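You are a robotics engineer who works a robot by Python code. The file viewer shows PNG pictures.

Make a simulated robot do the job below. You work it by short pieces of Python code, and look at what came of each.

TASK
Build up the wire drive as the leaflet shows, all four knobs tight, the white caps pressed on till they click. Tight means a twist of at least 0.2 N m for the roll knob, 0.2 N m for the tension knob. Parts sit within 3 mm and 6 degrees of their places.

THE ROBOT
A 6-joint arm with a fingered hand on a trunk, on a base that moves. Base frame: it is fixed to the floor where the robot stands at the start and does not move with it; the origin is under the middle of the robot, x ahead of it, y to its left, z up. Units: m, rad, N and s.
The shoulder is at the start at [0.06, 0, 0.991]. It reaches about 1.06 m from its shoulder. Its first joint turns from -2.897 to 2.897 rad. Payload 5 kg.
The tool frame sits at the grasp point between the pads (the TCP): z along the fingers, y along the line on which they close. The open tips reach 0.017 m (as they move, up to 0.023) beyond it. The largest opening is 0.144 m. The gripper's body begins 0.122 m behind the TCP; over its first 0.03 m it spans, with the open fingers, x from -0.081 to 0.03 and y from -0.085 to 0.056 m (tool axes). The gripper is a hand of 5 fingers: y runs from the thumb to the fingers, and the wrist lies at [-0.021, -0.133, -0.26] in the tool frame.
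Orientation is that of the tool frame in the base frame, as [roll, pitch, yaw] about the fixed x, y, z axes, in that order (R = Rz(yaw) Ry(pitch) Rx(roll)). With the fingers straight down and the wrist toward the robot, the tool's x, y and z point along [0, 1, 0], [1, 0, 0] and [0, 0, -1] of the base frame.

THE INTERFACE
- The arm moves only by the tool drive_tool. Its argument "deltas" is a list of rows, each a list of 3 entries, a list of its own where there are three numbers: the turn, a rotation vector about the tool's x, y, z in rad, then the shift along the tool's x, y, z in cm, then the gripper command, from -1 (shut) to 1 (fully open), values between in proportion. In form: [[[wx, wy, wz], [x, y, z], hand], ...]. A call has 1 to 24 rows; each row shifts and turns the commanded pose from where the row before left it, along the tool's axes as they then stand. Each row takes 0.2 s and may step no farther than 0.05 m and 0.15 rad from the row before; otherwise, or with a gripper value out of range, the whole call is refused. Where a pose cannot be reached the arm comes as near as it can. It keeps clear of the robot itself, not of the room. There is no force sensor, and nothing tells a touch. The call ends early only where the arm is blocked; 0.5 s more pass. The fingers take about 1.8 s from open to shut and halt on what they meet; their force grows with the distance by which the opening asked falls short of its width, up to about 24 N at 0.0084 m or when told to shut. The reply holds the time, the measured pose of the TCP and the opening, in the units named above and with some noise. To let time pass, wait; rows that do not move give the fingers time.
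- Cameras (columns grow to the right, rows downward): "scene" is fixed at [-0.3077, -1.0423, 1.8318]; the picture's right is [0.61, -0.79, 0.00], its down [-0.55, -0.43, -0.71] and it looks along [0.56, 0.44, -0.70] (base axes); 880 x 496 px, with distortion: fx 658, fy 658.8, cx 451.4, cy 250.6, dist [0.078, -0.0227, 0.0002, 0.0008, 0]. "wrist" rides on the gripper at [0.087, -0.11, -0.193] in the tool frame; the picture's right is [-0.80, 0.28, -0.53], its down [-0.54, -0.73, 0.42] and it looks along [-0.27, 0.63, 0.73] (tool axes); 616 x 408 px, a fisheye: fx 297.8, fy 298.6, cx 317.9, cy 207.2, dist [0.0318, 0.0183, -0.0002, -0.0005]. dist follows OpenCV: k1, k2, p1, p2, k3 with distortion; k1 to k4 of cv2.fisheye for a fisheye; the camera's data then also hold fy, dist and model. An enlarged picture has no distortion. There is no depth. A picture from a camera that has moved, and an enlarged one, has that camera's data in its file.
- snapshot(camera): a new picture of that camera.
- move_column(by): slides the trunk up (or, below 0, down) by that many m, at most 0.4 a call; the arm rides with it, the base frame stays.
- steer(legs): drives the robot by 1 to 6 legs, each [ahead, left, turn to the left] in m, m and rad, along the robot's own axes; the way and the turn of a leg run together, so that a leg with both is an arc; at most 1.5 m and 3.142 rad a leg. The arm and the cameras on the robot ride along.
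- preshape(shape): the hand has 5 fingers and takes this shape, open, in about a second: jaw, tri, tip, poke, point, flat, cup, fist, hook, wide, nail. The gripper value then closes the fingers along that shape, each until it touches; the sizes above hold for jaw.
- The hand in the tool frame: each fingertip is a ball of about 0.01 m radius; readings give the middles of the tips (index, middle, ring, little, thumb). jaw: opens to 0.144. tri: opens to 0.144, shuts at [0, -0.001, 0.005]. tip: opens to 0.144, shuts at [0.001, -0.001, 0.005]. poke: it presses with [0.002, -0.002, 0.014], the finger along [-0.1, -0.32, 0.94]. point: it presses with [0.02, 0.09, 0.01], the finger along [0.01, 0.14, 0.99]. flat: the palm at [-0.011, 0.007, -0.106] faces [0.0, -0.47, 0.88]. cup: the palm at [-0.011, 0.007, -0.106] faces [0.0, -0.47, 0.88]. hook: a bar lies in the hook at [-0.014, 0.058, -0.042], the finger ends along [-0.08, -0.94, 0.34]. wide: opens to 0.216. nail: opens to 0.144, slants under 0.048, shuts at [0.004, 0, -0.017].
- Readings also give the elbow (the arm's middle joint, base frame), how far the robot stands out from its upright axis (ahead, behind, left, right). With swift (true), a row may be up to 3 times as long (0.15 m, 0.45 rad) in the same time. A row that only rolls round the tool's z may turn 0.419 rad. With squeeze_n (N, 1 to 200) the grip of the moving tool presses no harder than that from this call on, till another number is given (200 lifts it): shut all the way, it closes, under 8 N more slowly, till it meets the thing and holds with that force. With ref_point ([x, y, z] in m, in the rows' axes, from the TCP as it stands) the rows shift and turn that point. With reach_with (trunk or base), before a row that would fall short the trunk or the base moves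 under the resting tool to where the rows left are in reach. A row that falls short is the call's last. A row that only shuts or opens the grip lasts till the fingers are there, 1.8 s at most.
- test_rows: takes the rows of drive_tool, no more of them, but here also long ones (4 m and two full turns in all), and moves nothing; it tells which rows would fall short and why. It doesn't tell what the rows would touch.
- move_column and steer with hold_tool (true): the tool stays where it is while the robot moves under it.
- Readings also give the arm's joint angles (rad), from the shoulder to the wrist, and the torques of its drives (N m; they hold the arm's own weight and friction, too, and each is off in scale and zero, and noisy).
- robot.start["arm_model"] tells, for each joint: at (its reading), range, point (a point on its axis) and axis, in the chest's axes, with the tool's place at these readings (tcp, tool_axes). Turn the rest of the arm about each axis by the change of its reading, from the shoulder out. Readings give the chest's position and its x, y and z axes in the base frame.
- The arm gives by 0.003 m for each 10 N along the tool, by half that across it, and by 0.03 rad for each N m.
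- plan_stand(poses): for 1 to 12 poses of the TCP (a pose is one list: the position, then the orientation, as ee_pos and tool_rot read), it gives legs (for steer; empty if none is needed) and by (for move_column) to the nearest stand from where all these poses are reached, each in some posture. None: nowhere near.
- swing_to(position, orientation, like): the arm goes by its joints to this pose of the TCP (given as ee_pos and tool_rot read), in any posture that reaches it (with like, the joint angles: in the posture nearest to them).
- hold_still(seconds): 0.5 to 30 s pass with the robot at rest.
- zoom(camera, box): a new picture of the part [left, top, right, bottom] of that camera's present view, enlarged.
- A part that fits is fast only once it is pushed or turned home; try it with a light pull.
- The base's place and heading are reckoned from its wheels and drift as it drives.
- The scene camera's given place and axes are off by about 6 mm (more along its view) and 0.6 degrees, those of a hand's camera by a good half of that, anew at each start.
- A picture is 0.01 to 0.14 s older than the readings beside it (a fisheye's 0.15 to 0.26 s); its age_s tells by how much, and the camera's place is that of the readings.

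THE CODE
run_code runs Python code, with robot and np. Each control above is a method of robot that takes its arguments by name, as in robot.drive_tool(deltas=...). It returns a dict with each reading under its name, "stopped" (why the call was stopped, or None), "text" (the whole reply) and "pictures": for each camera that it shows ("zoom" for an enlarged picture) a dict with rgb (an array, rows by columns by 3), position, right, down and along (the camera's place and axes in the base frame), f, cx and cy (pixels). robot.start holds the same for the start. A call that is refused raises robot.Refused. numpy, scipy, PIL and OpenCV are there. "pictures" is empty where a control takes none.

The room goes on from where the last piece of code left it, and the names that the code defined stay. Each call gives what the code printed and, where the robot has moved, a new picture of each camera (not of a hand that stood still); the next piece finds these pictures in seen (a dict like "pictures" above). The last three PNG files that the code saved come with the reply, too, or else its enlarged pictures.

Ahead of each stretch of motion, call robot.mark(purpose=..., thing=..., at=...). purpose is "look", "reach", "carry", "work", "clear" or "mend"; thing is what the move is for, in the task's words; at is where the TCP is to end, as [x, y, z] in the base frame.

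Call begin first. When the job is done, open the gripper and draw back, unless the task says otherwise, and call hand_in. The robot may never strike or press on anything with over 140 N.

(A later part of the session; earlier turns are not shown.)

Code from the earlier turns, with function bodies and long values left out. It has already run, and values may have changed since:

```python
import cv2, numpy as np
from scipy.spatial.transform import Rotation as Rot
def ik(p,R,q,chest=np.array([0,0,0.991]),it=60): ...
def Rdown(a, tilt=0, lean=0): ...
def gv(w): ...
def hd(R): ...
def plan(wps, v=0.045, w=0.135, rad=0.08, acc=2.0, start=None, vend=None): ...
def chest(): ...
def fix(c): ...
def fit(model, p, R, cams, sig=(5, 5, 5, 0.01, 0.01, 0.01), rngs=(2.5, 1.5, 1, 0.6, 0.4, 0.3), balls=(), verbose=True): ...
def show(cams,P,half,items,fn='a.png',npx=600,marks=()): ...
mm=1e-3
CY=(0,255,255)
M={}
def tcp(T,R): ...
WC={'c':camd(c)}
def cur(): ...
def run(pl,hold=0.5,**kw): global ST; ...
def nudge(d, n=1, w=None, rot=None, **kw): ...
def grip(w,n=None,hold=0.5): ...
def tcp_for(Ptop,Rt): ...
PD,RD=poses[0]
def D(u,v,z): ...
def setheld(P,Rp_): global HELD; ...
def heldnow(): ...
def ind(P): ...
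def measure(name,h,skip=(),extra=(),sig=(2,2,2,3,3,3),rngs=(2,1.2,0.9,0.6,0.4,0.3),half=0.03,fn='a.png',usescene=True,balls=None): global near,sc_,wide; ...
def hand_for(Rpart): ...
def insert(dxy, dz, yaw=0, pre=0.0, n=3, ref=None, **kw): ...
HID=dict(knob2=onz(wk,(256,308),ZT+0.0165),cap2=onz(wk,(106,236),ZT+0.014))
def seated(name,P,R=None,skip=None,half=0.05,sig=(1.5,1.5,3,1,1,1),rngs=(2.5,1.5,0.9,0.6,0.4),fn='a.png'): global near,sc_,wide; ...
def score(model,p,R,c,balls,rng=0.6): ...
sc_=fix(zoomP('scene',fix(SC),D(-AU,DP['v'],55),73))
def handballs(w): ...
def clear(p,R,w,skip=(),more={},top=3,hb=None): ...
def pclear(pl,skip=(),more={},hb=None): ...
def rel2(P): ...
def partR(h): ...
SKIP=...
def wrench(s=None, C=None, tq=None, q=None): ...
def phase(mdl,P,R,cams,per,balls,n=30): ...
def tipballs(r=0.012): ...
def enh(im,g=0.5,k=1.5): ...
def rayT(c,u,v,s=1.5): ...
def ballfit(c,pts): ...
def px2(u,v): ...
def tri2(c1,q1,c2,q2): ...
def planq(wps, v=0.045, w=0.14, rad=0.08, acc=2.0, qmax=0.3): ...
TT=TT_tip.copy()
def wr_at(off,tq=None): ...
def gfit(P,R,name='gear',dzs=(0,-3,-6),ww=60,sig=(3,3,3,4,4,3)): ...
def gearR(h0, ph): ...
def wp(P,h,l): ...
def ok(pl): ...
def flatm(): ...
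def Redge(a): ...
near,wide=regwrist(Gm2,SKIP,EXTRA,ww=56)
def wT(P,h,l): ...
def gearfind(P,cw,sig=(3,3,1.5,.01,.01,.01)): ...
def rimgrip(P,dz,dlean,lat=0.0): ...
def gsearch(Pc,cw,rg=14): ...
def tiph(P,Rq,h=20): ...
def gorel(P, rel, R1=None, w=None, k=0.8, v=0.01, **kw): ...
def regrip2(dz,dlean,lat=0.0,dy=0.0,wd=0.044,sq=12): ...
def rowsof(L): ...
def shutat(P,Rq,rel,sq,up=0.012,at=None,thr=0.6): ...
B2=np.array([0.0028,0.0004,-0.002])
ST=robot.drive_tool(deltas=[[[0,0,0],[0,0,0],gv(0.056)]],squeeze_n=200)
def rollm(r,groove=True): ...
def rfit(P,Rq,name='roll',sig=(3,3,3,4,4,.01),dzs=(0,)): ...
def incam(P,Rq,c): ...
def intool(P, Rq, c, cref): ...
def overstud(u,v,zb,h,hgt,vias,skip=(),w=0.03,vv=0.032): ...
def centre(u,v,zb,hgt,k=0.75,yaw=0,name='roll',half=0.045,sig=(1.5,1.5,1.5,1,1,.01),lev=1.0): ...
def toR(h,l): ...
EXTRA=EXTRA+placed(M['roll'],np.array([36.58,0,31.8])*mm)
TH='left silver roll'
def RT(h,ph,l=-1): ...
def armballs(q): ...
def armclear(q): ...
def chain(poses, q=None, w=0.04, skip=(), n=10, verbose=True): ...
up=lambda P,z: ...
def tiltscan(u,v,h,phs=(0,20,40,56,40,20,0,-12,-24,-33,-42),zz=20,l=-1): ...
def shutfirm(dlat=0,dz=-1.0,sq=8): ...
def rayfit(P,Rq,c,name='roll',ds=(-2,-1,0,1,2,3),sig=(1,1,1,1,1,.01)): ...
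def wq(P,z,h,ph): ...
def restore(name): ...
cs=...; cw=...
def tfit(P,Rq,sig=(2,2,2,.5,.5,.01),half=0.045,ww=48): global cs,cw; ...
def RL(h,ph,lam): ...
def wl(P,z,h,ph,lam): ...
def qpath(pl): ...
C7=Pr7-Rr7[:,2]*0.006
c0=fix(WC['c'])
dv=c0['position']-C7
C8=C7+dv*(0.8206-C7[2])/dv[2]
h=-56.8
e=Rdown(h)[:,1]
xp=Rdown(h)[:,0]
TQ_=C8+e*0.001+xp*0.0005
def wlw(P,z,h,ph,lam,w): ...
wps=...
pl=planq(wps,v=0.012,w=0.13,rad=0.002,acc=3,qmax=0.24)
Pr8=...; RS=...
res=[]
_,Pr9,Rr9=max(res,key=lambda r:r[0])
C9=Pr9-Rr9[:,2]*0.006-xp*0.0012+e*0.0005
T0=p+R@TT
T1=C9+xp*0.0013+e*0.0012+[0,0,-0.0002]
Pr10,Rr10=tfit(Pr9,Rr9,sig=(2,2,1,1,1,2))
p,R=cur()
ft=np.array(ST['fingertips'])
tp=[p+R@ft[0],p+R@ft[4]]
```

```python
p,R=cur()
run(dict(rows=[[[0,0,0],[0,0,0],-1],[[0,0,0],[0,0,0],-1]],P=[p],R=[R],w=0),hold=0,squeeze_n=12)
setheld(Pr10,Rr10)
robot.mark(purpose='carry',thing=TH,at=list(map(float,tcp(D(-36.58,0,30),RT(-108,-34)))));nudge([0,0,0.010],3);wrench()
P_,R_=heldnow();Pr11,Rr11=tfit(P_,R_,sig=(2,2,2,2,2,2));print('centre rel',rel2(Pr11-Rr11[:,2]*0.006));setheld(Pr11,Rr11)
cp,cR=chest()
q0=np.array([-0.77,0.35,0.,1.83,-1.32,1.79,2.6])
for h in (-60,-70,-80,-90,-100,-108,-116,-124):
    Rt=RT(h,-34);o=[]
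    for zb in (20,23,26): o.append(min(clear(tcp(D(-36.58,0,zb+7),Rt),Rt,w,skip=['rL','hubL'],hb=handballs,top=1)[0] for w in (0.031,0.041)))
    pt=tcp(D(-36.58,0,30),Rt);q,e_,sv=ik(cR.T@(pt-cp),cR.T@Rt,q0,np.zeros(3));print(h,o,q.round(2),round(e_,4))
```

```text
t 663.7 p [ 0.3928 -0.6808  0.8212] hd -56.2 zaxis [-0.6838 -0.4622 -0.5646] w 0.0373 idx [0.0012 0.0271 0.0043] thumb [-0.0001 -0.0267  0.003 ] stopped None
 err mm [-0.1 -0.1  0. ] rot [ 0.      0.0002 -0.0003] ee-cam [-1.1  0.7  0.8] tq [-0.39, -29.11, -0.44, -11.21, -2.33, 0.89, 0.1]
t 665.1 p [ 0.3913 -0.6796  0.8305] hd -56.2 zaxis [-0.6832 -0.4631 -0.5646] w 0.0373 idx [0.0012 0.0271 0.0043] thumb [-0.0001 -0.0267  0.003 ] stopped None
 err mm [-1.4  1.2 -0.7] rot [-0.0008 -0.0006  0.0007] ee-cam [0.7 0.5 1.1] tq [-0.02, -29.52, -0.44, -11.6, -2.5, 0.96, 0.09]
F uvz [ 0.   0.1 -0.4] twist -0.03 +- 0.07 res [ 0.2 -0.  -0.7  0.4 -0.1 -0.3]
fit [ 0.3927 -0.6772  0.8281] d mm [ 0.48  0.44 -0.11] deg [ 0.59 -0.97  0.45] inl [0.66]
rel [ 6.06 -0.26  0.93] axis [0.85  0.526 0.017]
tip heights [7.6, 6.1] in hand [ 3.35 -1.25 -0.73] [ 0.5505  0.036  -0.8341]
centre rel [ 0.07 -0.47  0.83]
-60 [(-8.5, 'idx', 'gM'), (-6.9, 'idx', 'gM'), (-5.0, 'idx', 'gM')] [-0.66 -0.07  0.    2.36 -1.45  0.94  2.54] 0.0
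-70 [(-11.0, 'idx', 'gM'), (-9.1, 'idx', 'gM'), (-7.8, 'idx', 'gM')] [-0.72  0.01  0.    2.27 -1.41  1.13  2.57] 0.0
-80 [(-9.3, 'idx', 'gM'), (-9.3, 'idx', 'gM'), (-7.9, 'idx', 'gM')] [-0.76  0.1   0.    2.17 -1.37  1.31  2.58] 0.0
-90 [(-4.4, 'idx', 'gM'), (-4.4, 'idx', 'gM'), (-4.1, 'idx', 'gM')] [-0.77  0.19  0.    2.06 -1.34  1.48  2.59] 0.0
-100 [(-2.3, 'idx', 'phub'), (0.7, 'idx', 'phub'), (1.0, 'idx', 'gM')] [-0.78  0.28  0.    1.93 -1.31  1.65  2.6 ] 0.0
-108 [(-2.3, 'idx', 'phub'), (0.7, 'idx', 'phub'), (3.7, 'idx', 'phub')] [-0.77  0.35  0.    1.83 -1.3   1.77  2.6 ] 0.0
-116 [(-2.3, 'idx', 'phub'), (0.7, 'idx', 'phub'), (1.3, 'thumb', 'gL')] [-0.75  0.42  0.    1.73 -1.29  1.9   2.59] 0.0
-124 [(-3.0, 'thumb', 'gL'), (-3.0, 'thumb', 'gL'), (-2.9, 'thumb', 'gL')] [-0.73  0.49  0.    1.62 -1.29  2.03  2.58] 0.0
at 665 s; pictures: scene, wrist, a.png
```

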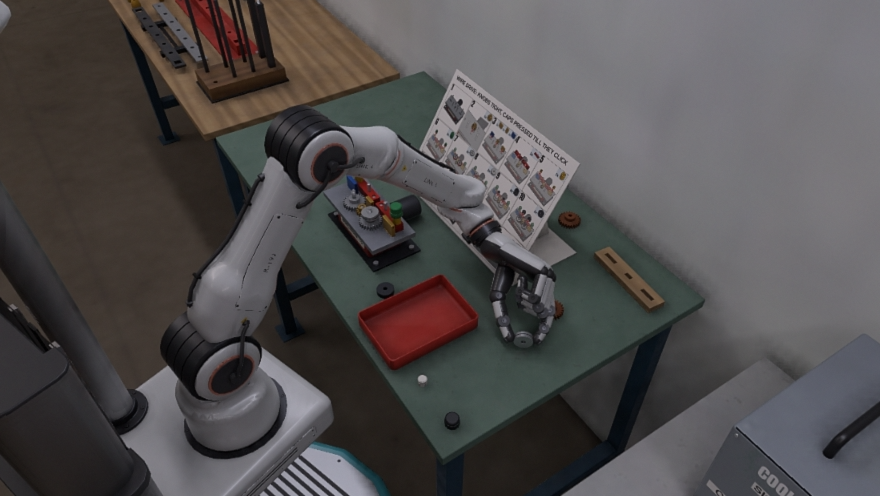

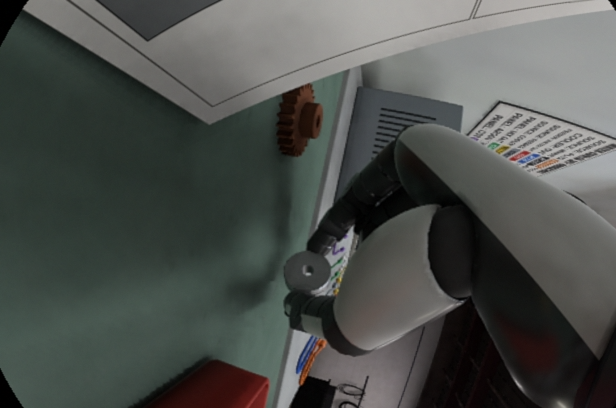

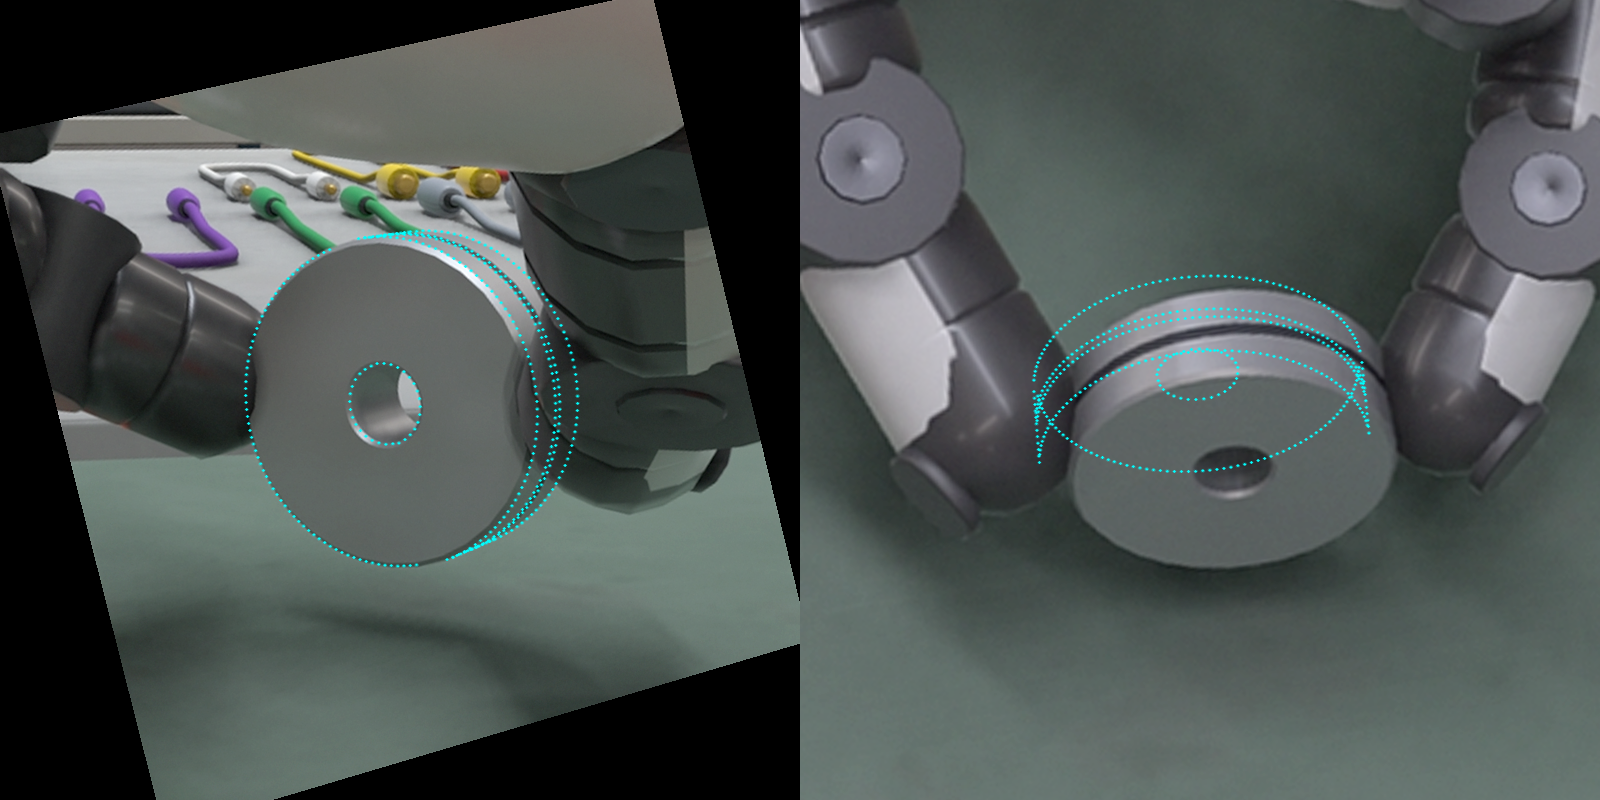

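```python
Rt=hand_for(partR(-108));print(hd(Rt),Rt[:,2],Rot.from_matrix(RT(-108,-34).T@Rt).as_rotvec(degrees=True))
def wd(u,v,z,h,ph,l=-1): R_=RT(h,ph,l);return (tcp(D(u,v,z),R_),R_,None)
p,R=cur();b=ind(p+R@TT);print(b)
wps=[wd(b[0]-3,b[1]-3,b[2]+18,-57,38),wd(420,92,0,-66,14),wd(330,70,45,-84,-4),wd(200,35,95,-98,-20),wd(90,-5,105,-106,-30),(tcp_for(D(-10,-4,92),Rt),Rt,None),(tcp_for(D(-36.58,0,72)-B2,Rt),Rt,None),(tcp_for(D(-36.58,0,58)-B2,Rt),Rt,None)]
pl=planq(wps,v=0.035,w=0.13,rad=0.025,acc=3,qmax=0.22);pclear(pl,hb=lambda w_:handballs(0.034));Q=qpath(pl);print(ok(pl));print(Q[::2].round(2))
```

```text
-107.99490559854192 [ 0.0146 -0.0406 -0.9991] [ -0.9116 -32.4724  -0.8924]
[442.0705 103.0994 -41.7021]
least clearance [((15.9, 'thumb', 'rL'), 24), ((17.5, 'thumb', 'rL'), 24), ((18.4, 'idx', 'table'), 0)]
joint travel [1.2 1.4 0.  1.2 0.9 1.8 2.3] (72, 'leaf')
rows 25 ikerr 0.0000 maxdq 0.18 sv 0.084 q4 1.45..2.20 q [-0.57  0.46  0.    1.46 -1.19  2.17  1.75] leaf ('cam', np.float64(0.04))
every row is in reach
True
[[ 0.15  0.58  0.    1.8  -1.64  1.55  0.72]
 [ 0.17  0.51  0.    1.85 -1.58  1.46  0.77]
 [ 0.23  0.34  0.    1.95 -1.43  1.23  0.89]
 [ 0.29  0.21  0.    2.02 -1.27  1.08  1.  ]
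 [ 0.3   0.08  0.    2.1  -1.14  0.99  1.15]
 [ 0.2  -0.03  0.    2.15 -1.1   1.08  1.38]
 [ 0.04 -0.13  0.    2.2  -1.13  1.21  1.64]
 [-0.16 -0.17  0.    2.2  -1.19  1.38  1.88]
 [-0.38 -0.14  0.    2.17 -1.25  1.56  2.12]
 [-0.58 -0.05  0.    2.1  -1.31  1.73  2.32]
 [-0.58  0.14  0.    1.83 -1.23  1.92  2.05]
 [-0.54  0.36  0.    1.53 -1.23  2.19  1.7 ]
 [-0.57  0.46  0.    1.45 -1.2   2.19  1.73]]
at 665 s; pictures: scene, wrist
```

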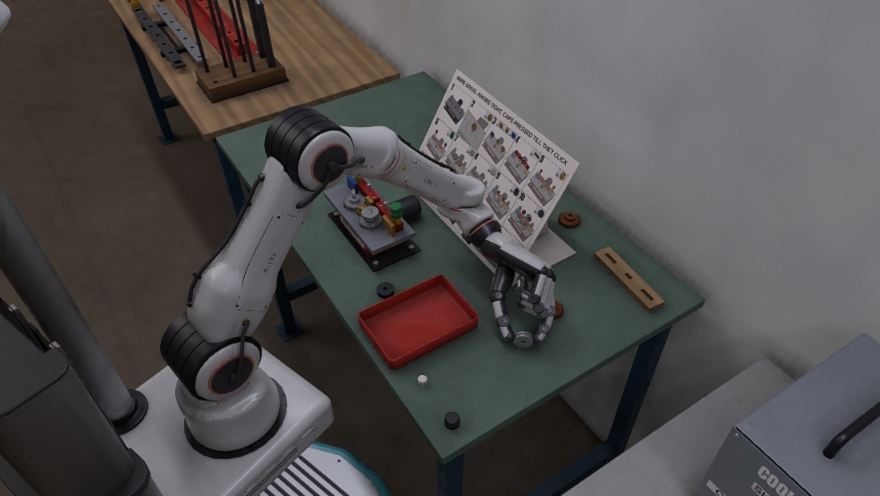

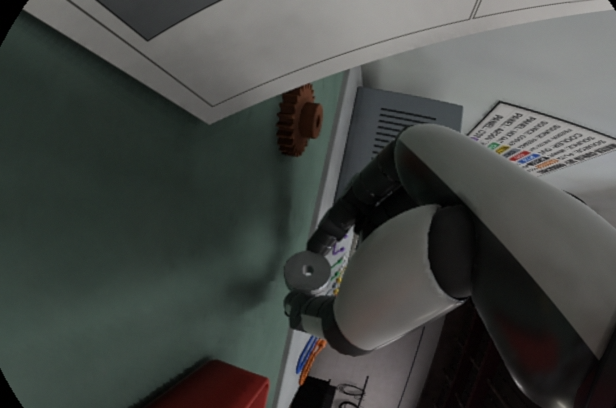

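```python
def upright(R_):
    ax=np.cross(R_[:,2],RD[:,2]);s=np.linalg.norm(ax);return R_ if s<1e-9 else Rot.from_rotvec(ax/s*np.arctan2(s,R_[:,2]@RD[:,2])).as_matrix()@R_
Rt=hand_for(partR(-108));print(hd(Rt),Rt[:,2],Rot.from_matrix(RT(-108,-34).T@Rt).as_rotvec(degrees=True))
wps=[wd(b[0]-3,b[1]-3,b[2]+18,-57,38),wd(420,92,0,-66,14),wd(330,70,45,-84,-4),wd(200,35,95,-98,-20),wd(90,-5,105,-106,-30),(tcp_for(D(-10,-4,92),Rt),Rt,None),(tcp_for(D(-36.58,0,72)-B2,Rt),Rt,None),(tcp_for(D(-36.58,0,58)-B2,Rt),Rt,None)]
pl=planq(wps,v=0.035,w=0.13,rad=0.025,acc=3,qmax=0.22);pclear(pl,hb=lambda w_:handballs(0.034));Q=qpath(pl)
if ok(pl) and len(pl['rows'])<=24:
    robot.mark(purpose='carry',thing=TH,at=list(map(float,pl['P'][-1]-[0,0,0.022])));run(pl);wrench()
    P_,R_=measure('roll',0.012,skip=SKIP,extra=EXTRA,sig=(2,2,2,3,3,.01),half=0.045)
```

```text
-107.99507611804898 [ 0.5134 -0.1965 -0.8354] [-0.6104 -0.6955 -1.0838]
least clearance [((15.0, 'thumb', 'rL'), 23), ((16.5, 'thumb', 'rL'), 23), ((18.3, 'thumb', 'rL'), 22)]
joint travel [1.2 1.2 0.  0.8 0.8 1.5 1.8] (72, 'leaf')
rows 24 ikerr 0.0000 maxdq 0.13 sv 0.107 q4 1.81..2.20 q [-0.77  0.32  0.    1.81 -1.33  1.84  2.51] leaf ('cam', np.float64(0.04))
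every row is in reach
t 671.5 p [ 0.4349 -0.1959  0.9282] hd -107.7 zaxis [ 0.5114 -0.1951 -0.8369] w 0.0372 idx [0.0012 0.0271 0.0043] thumb [-0.0001 -0.0267  0.003 ] stopped None
 err mm [ 0.4 -0.7  0.4] rot [-0.0015  0.0035  0.0051] ee-cam [-0.5 -1.2  0.5] tq [0.11, -24.68, -0.32, -12.49, -2.5, 0.43, -0.1]
F uvz [-0.4 -0.1 -0.6] twist -0.03 +- 0.06 res [ 0.2  0.3 -0.5  0.1  0.1 -0.2]
reg shift mm [ 1.42 -0.61 -1.09] deg [ 0.18 -0.27  0.1 ] scores [2050, 2050, 2048, 1559, 1490]
fit [ 0.4395 -0.1961  0.9294] d mm [ 0.51 -0.14 -0.17] deg [0.42 0.83 0.  ] inl [0.68, 0.14]
top [-34.69   0.14  59.16] bottom [-34.74  -0.04  47.16] rel [-0.1  0.5  5.9] axis [0.004 0.016 1.   ] yaw 1.0
at 672 s; pictures: scene, wrist, a.png
```

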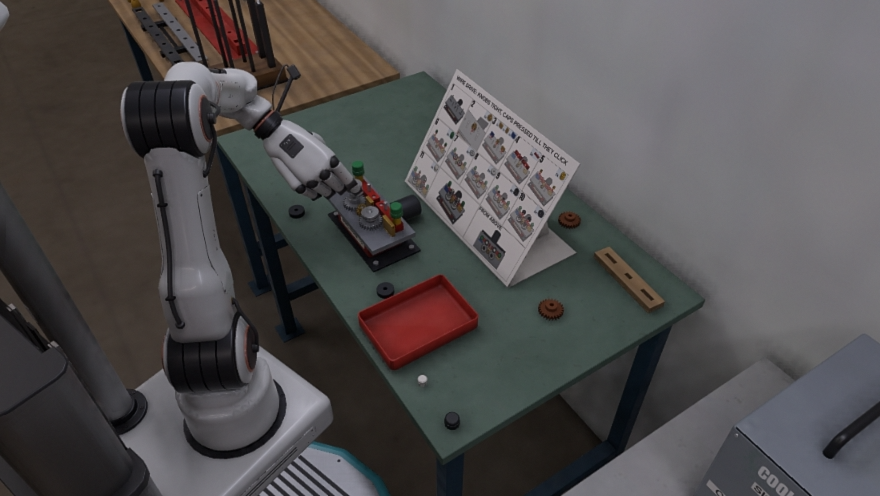

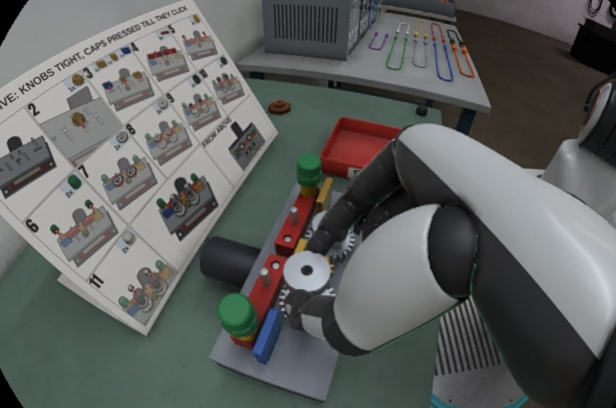

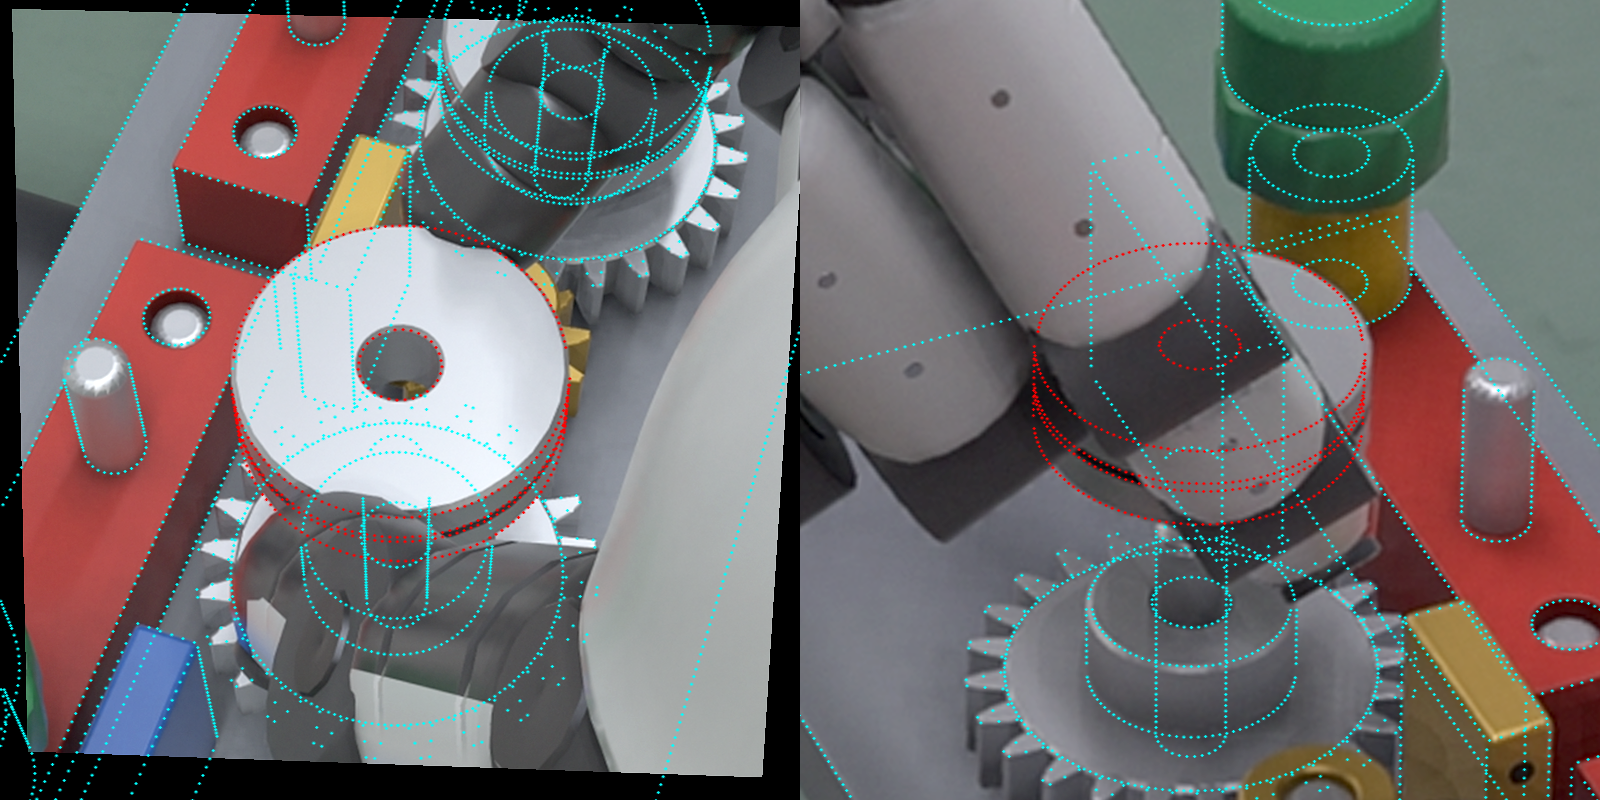

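```python
P_,R_=centre(-36.58,0,42.4,12,k=0.85,lev=0.6)
cw=near;Pq,Rq=fit(M['roll'],P_,R_,[sc_],sig=(1.5,1.5,1.5,.3,.3,.01),rngs=(1.5,0.9,0.6,0.4),balls=tipballs(0.0105));print('scene only',ind(Pq))
```

```text
t 673.0 p [ 0.4344 -0.1956  0.9229] hd -107.7 zaxis [ 0.5168 -0.1999 -0.8324] w 0.0372 idx [0.0012 0.0271 0.0043] thumb [-0.0001 -0.0267  0.003 ] stopped None
 err mm [-2.4 -0.6  0.6] rot [-0.0037  0.0062 -0.0015] ee-cam [-0.2  0.9  1. ] tq [0.09, -25.18, -0.33, -12.39, -2.45, 0.37, -0.15]
reg shift mm [ 1.92 -0.07 -0.71] deg [ 0.09 -0.19  0.08] scores [2022, 2020, 2020, 2018, 1572]
fit [ 0.4397 -0.1956  0.9242] d mm [ 0.19 -0.36 -0.23] deg [ 0.66  0.71 -0.  ] inl [0.56, 0.17]
top [-35.18   0.12  54.03] bottom [-35.25  -0.16  42.03] rel [0.  0.2 5.7] axis [0.006 0.024 1.   ] yaw 1.0
fit [ 0.44   -0.1961  0.9242] d mm [ 0.29 -0.54 -0.01] deg [-0.03 -0.08 -0.  ] inl [0.24]
scene only [-34.7483   0.5632  54.0235]
at 673 s; pictures: scene, wrist, a.png
```

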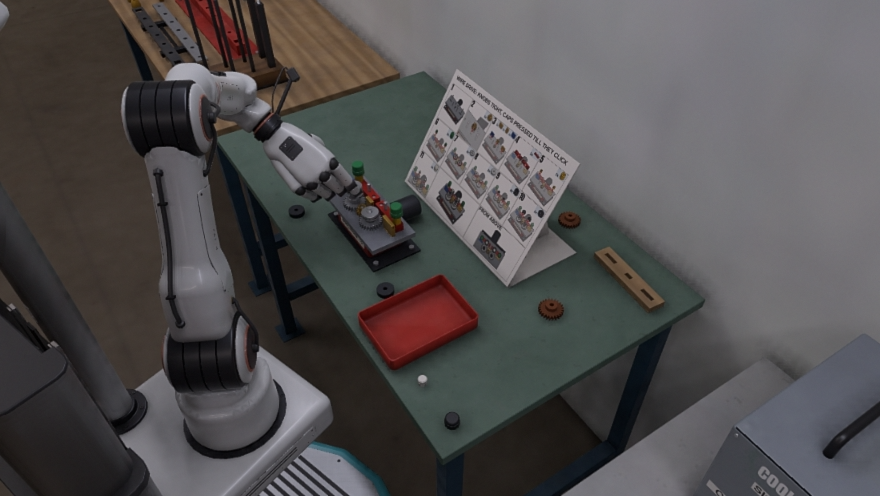

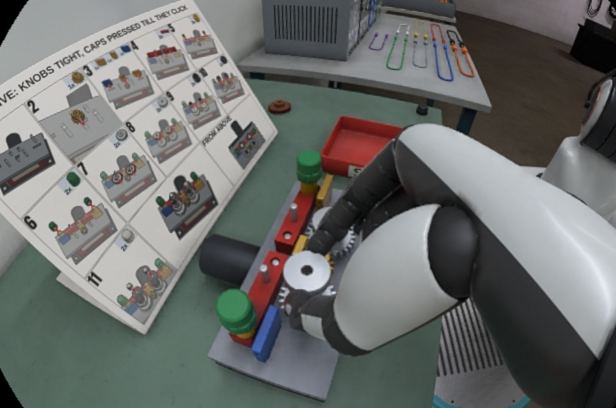

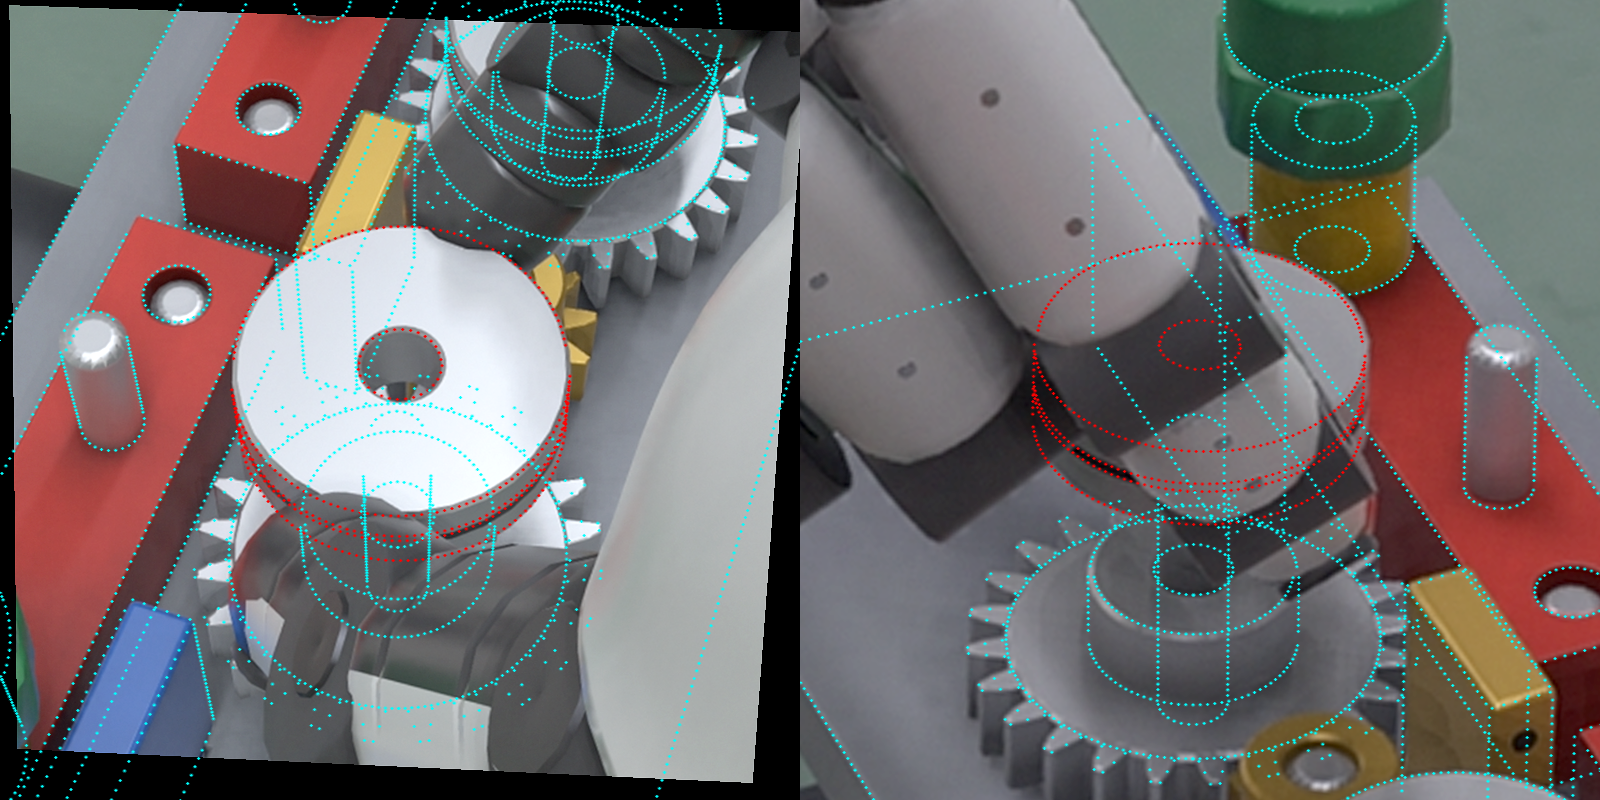

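```python
insert((-1.6,0.0),6.0,n=3);wrench()
P_,R_=measure('roll',0.012,skip=SKIP,extra=EXTRA,sig=(1.5,1.5,1.5,1,1,.01),half=0.04)
```

```text
t 674.6 p [ 0.4367 -0.193   0.9183] hd -107.7 zaxis [ 0.5176 -0.2013 -0.8316] w 0.0372 idx [0.0012 0.0271 0.0043] thumb [-0.0001 -0.0267  0.003 ] stopped None
 err mm [-0.1  1.1  2.1] rot [-0.0032  0.0023 -0.0015] ee-cam [-2.4  0.2 -0.6] tq [0.08, -25.53, -0.74, -12.49, -2.42, 0.46, -0.12]
F uvz [-0.1  0.  -0.6] twist -0.04 +- 0.06 res [ 0.7 -0.5 -1.   0.5 -0.  -0.4]
reg shift mm [-0.14 -1.32 -2.55] deg [ 0.16 -0.11  0.09] scores [2052, 2036, 2012, 1538, 999]
fit [ 0.44   -0.1943  0.918 ] d mm [ 0.09 -0.02  0.21] deg [ 0.58  0.7  -0.  ] inl [0.57, 0.16]
top [-36.51   0.05  47.79] bottom [-36.64  -0.42  35.8 ] rel [0.1 0.2 5.9] axis [0.011 0.039 0.999] yaw 1.0
at 675 s; pictures: scene, wrist, a.png
```

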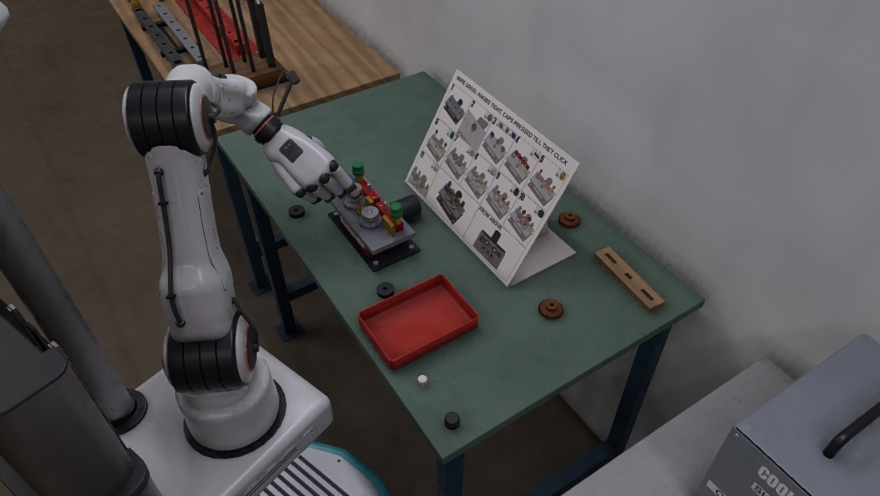

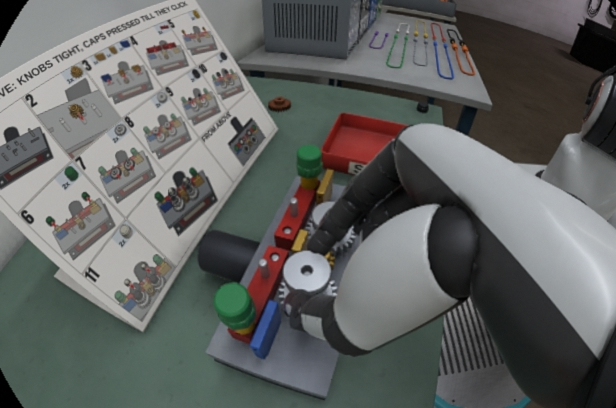

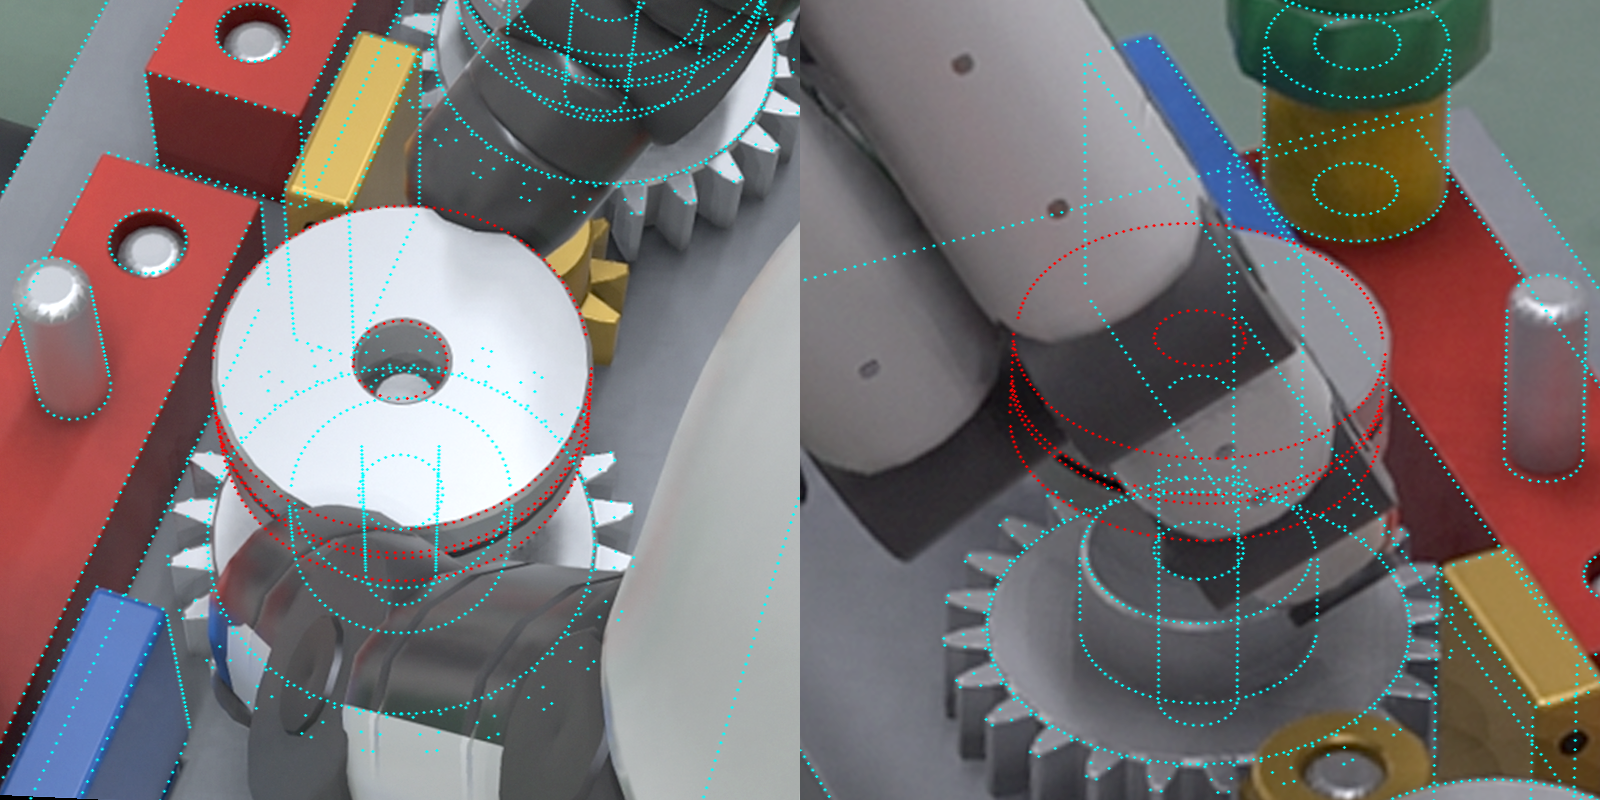

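```python
insert((0,0.0),12.0,n=4);wrench()
P_,R_=measure('roll',0.012,skip=SKIP,extra=EXTRA,sig=(1.5,1.5,1.5,1,1,.01),half=0.045)
```

```text
t 676.4 p [ 0.4345 -0.1942  0.9051] hd -107.7 zaxis [ 0.5154 -0.2013 -0.833 ] w 0.0366 idx [0.0012 0.0271 0.0043] thumb [ 0.0001 -0.0252  0.0026] stopped None
 err mm [-2.   0.1  1.3] rot [-0.0033  0.0047 -0.001 ] ee-cam [0.4 0.1 0.9] tq [0.43, -25.96, -0.82, -12.79, -2.91, -0.01, -0.05]
F uvz [ 0.7 -2.3 -0.3] twist -0.05 +- 0.06 res [ 0.4 -0.8 -0.4  0.3 -0.1 -0.2]
reg shift mm [ 2.8   0.39 -0.63] deg [ 0.25 -0.27  0.04] scores [2070, 2067, 2059, 2056, 2056]
fit [ 0.4403 -0.194   0.9064] d mm [-0.39 -0.24 -0.25] deg [0.29 0.61 0.  ] inl [0.51, 0.18]
top [-36.86   0.3   36.2 ] bottom [-37.03  -0.31  24.21] rel [-0.3 -0.   5.6] axis [0.014 0.051 0.999] yaw 1.0
at 676 s; pictures: scene, wrist, a.png
```

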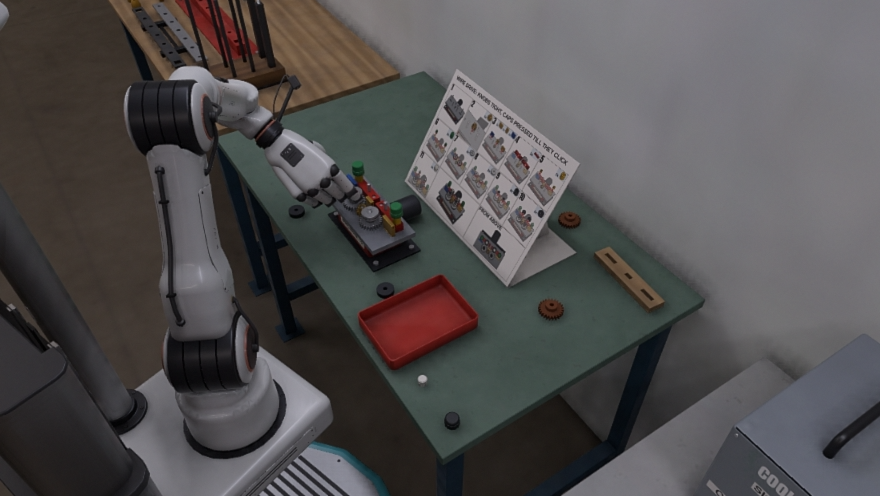

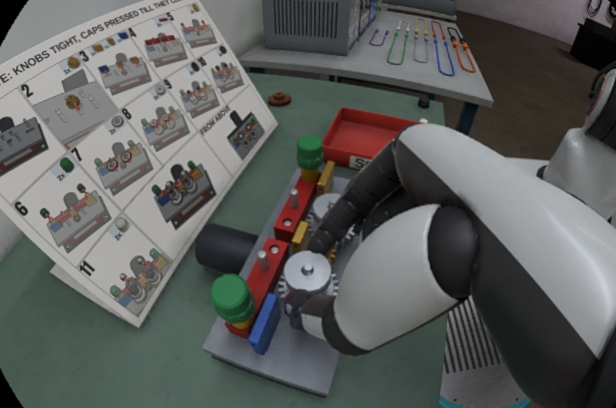

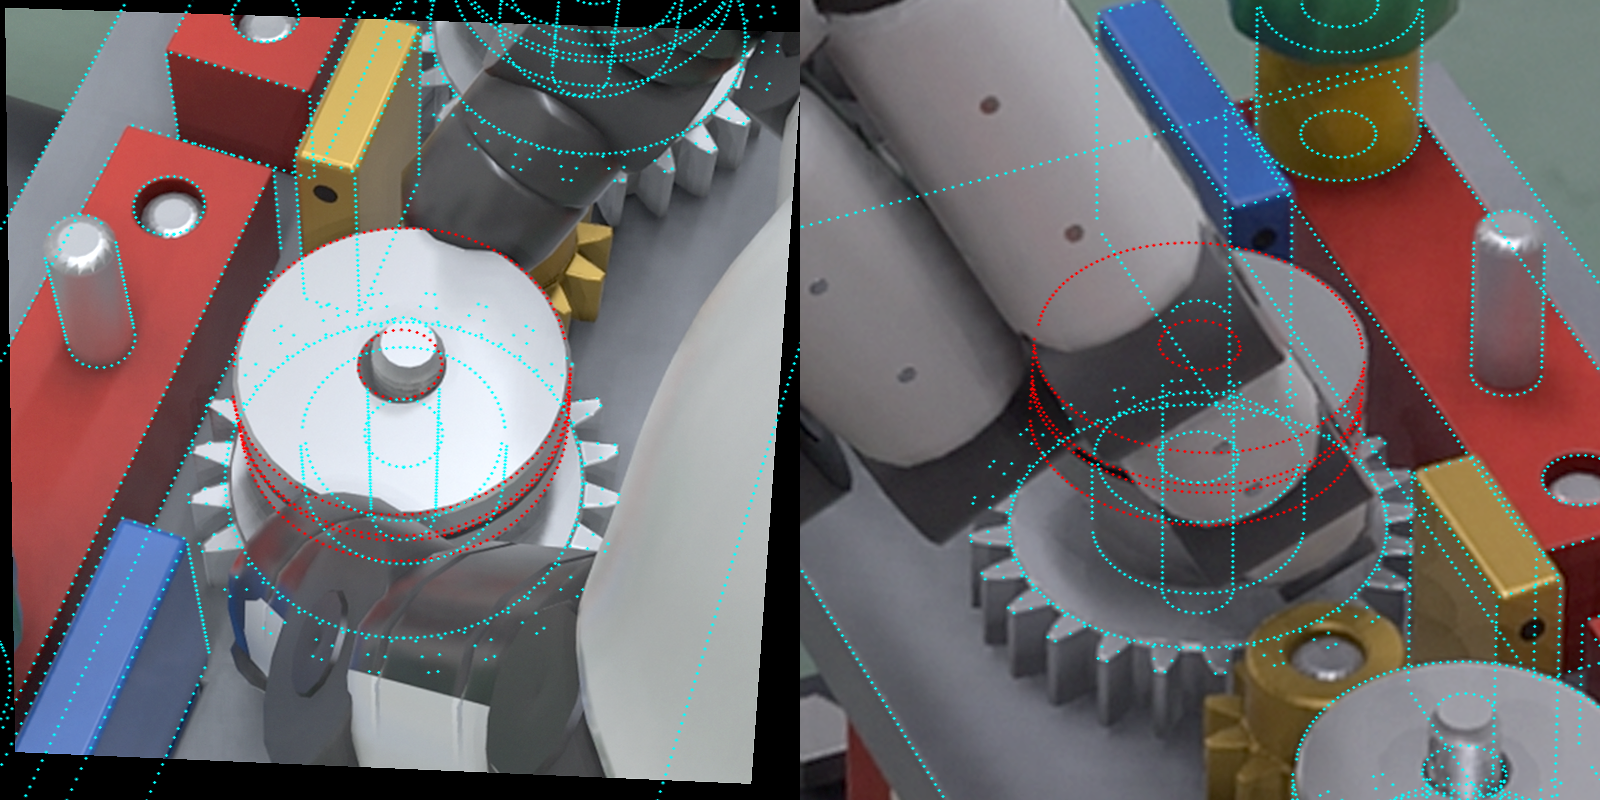

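```python
robot.mark(purpose='clear',thing=TH,at=list(map(float,cur()[0]+[0,0,0.04])))
grip(0.047,200,hold=0.5)
Ps,Rs=seated('roll',D(-36.58,0,31.8));wrench()
print(HID)
```

```text
t 678.4 p [ 0.4349 -0.1946  0.9047] hd -107.6 zaxis [ 0.5162 -0.2016 -0.8324] w 0.0458 idx [0.0001 0.0345 0.0067] thumb [ 0.0003 -0.0354  0.0045] stopped None
 err mm [-2.3 -0.7  0.2] rot [-0.0053  0.004  -0.    ] ee-cam [-0.1  1.4  1.7] tq [0.17, -23.69, -0.53, -11.47, -2.06, 0.63, -0.18]
reg shift mm [ 2.87  0.38 -0.64] deg [ 0.26 -0.32  0.03] scores [2188, 2176, 2176, 2171, 2163]
fit [ 0.4401 -0.1939  0.9023] d mm [0.09 0.27 0.33] deg [ 1.51  0.28 -0.01] inl [0.63, 0.15]
top at [-36.86   0.    32.13] axis [0.023 0.013 1.   ]
F uvz [-0.6  0.   1.5] twist -0.02 +- 0.06 res [ 0.1  1.2 -0.9 -0.1  0.3 -0.3]
{'knob2': array([ 0.7818, -0.4425,  0.8173]), 'cap2': array([ 0.8106, -0.3947,  0.8148])}
at 678 s; pictures: scene, wrist, a.png
```

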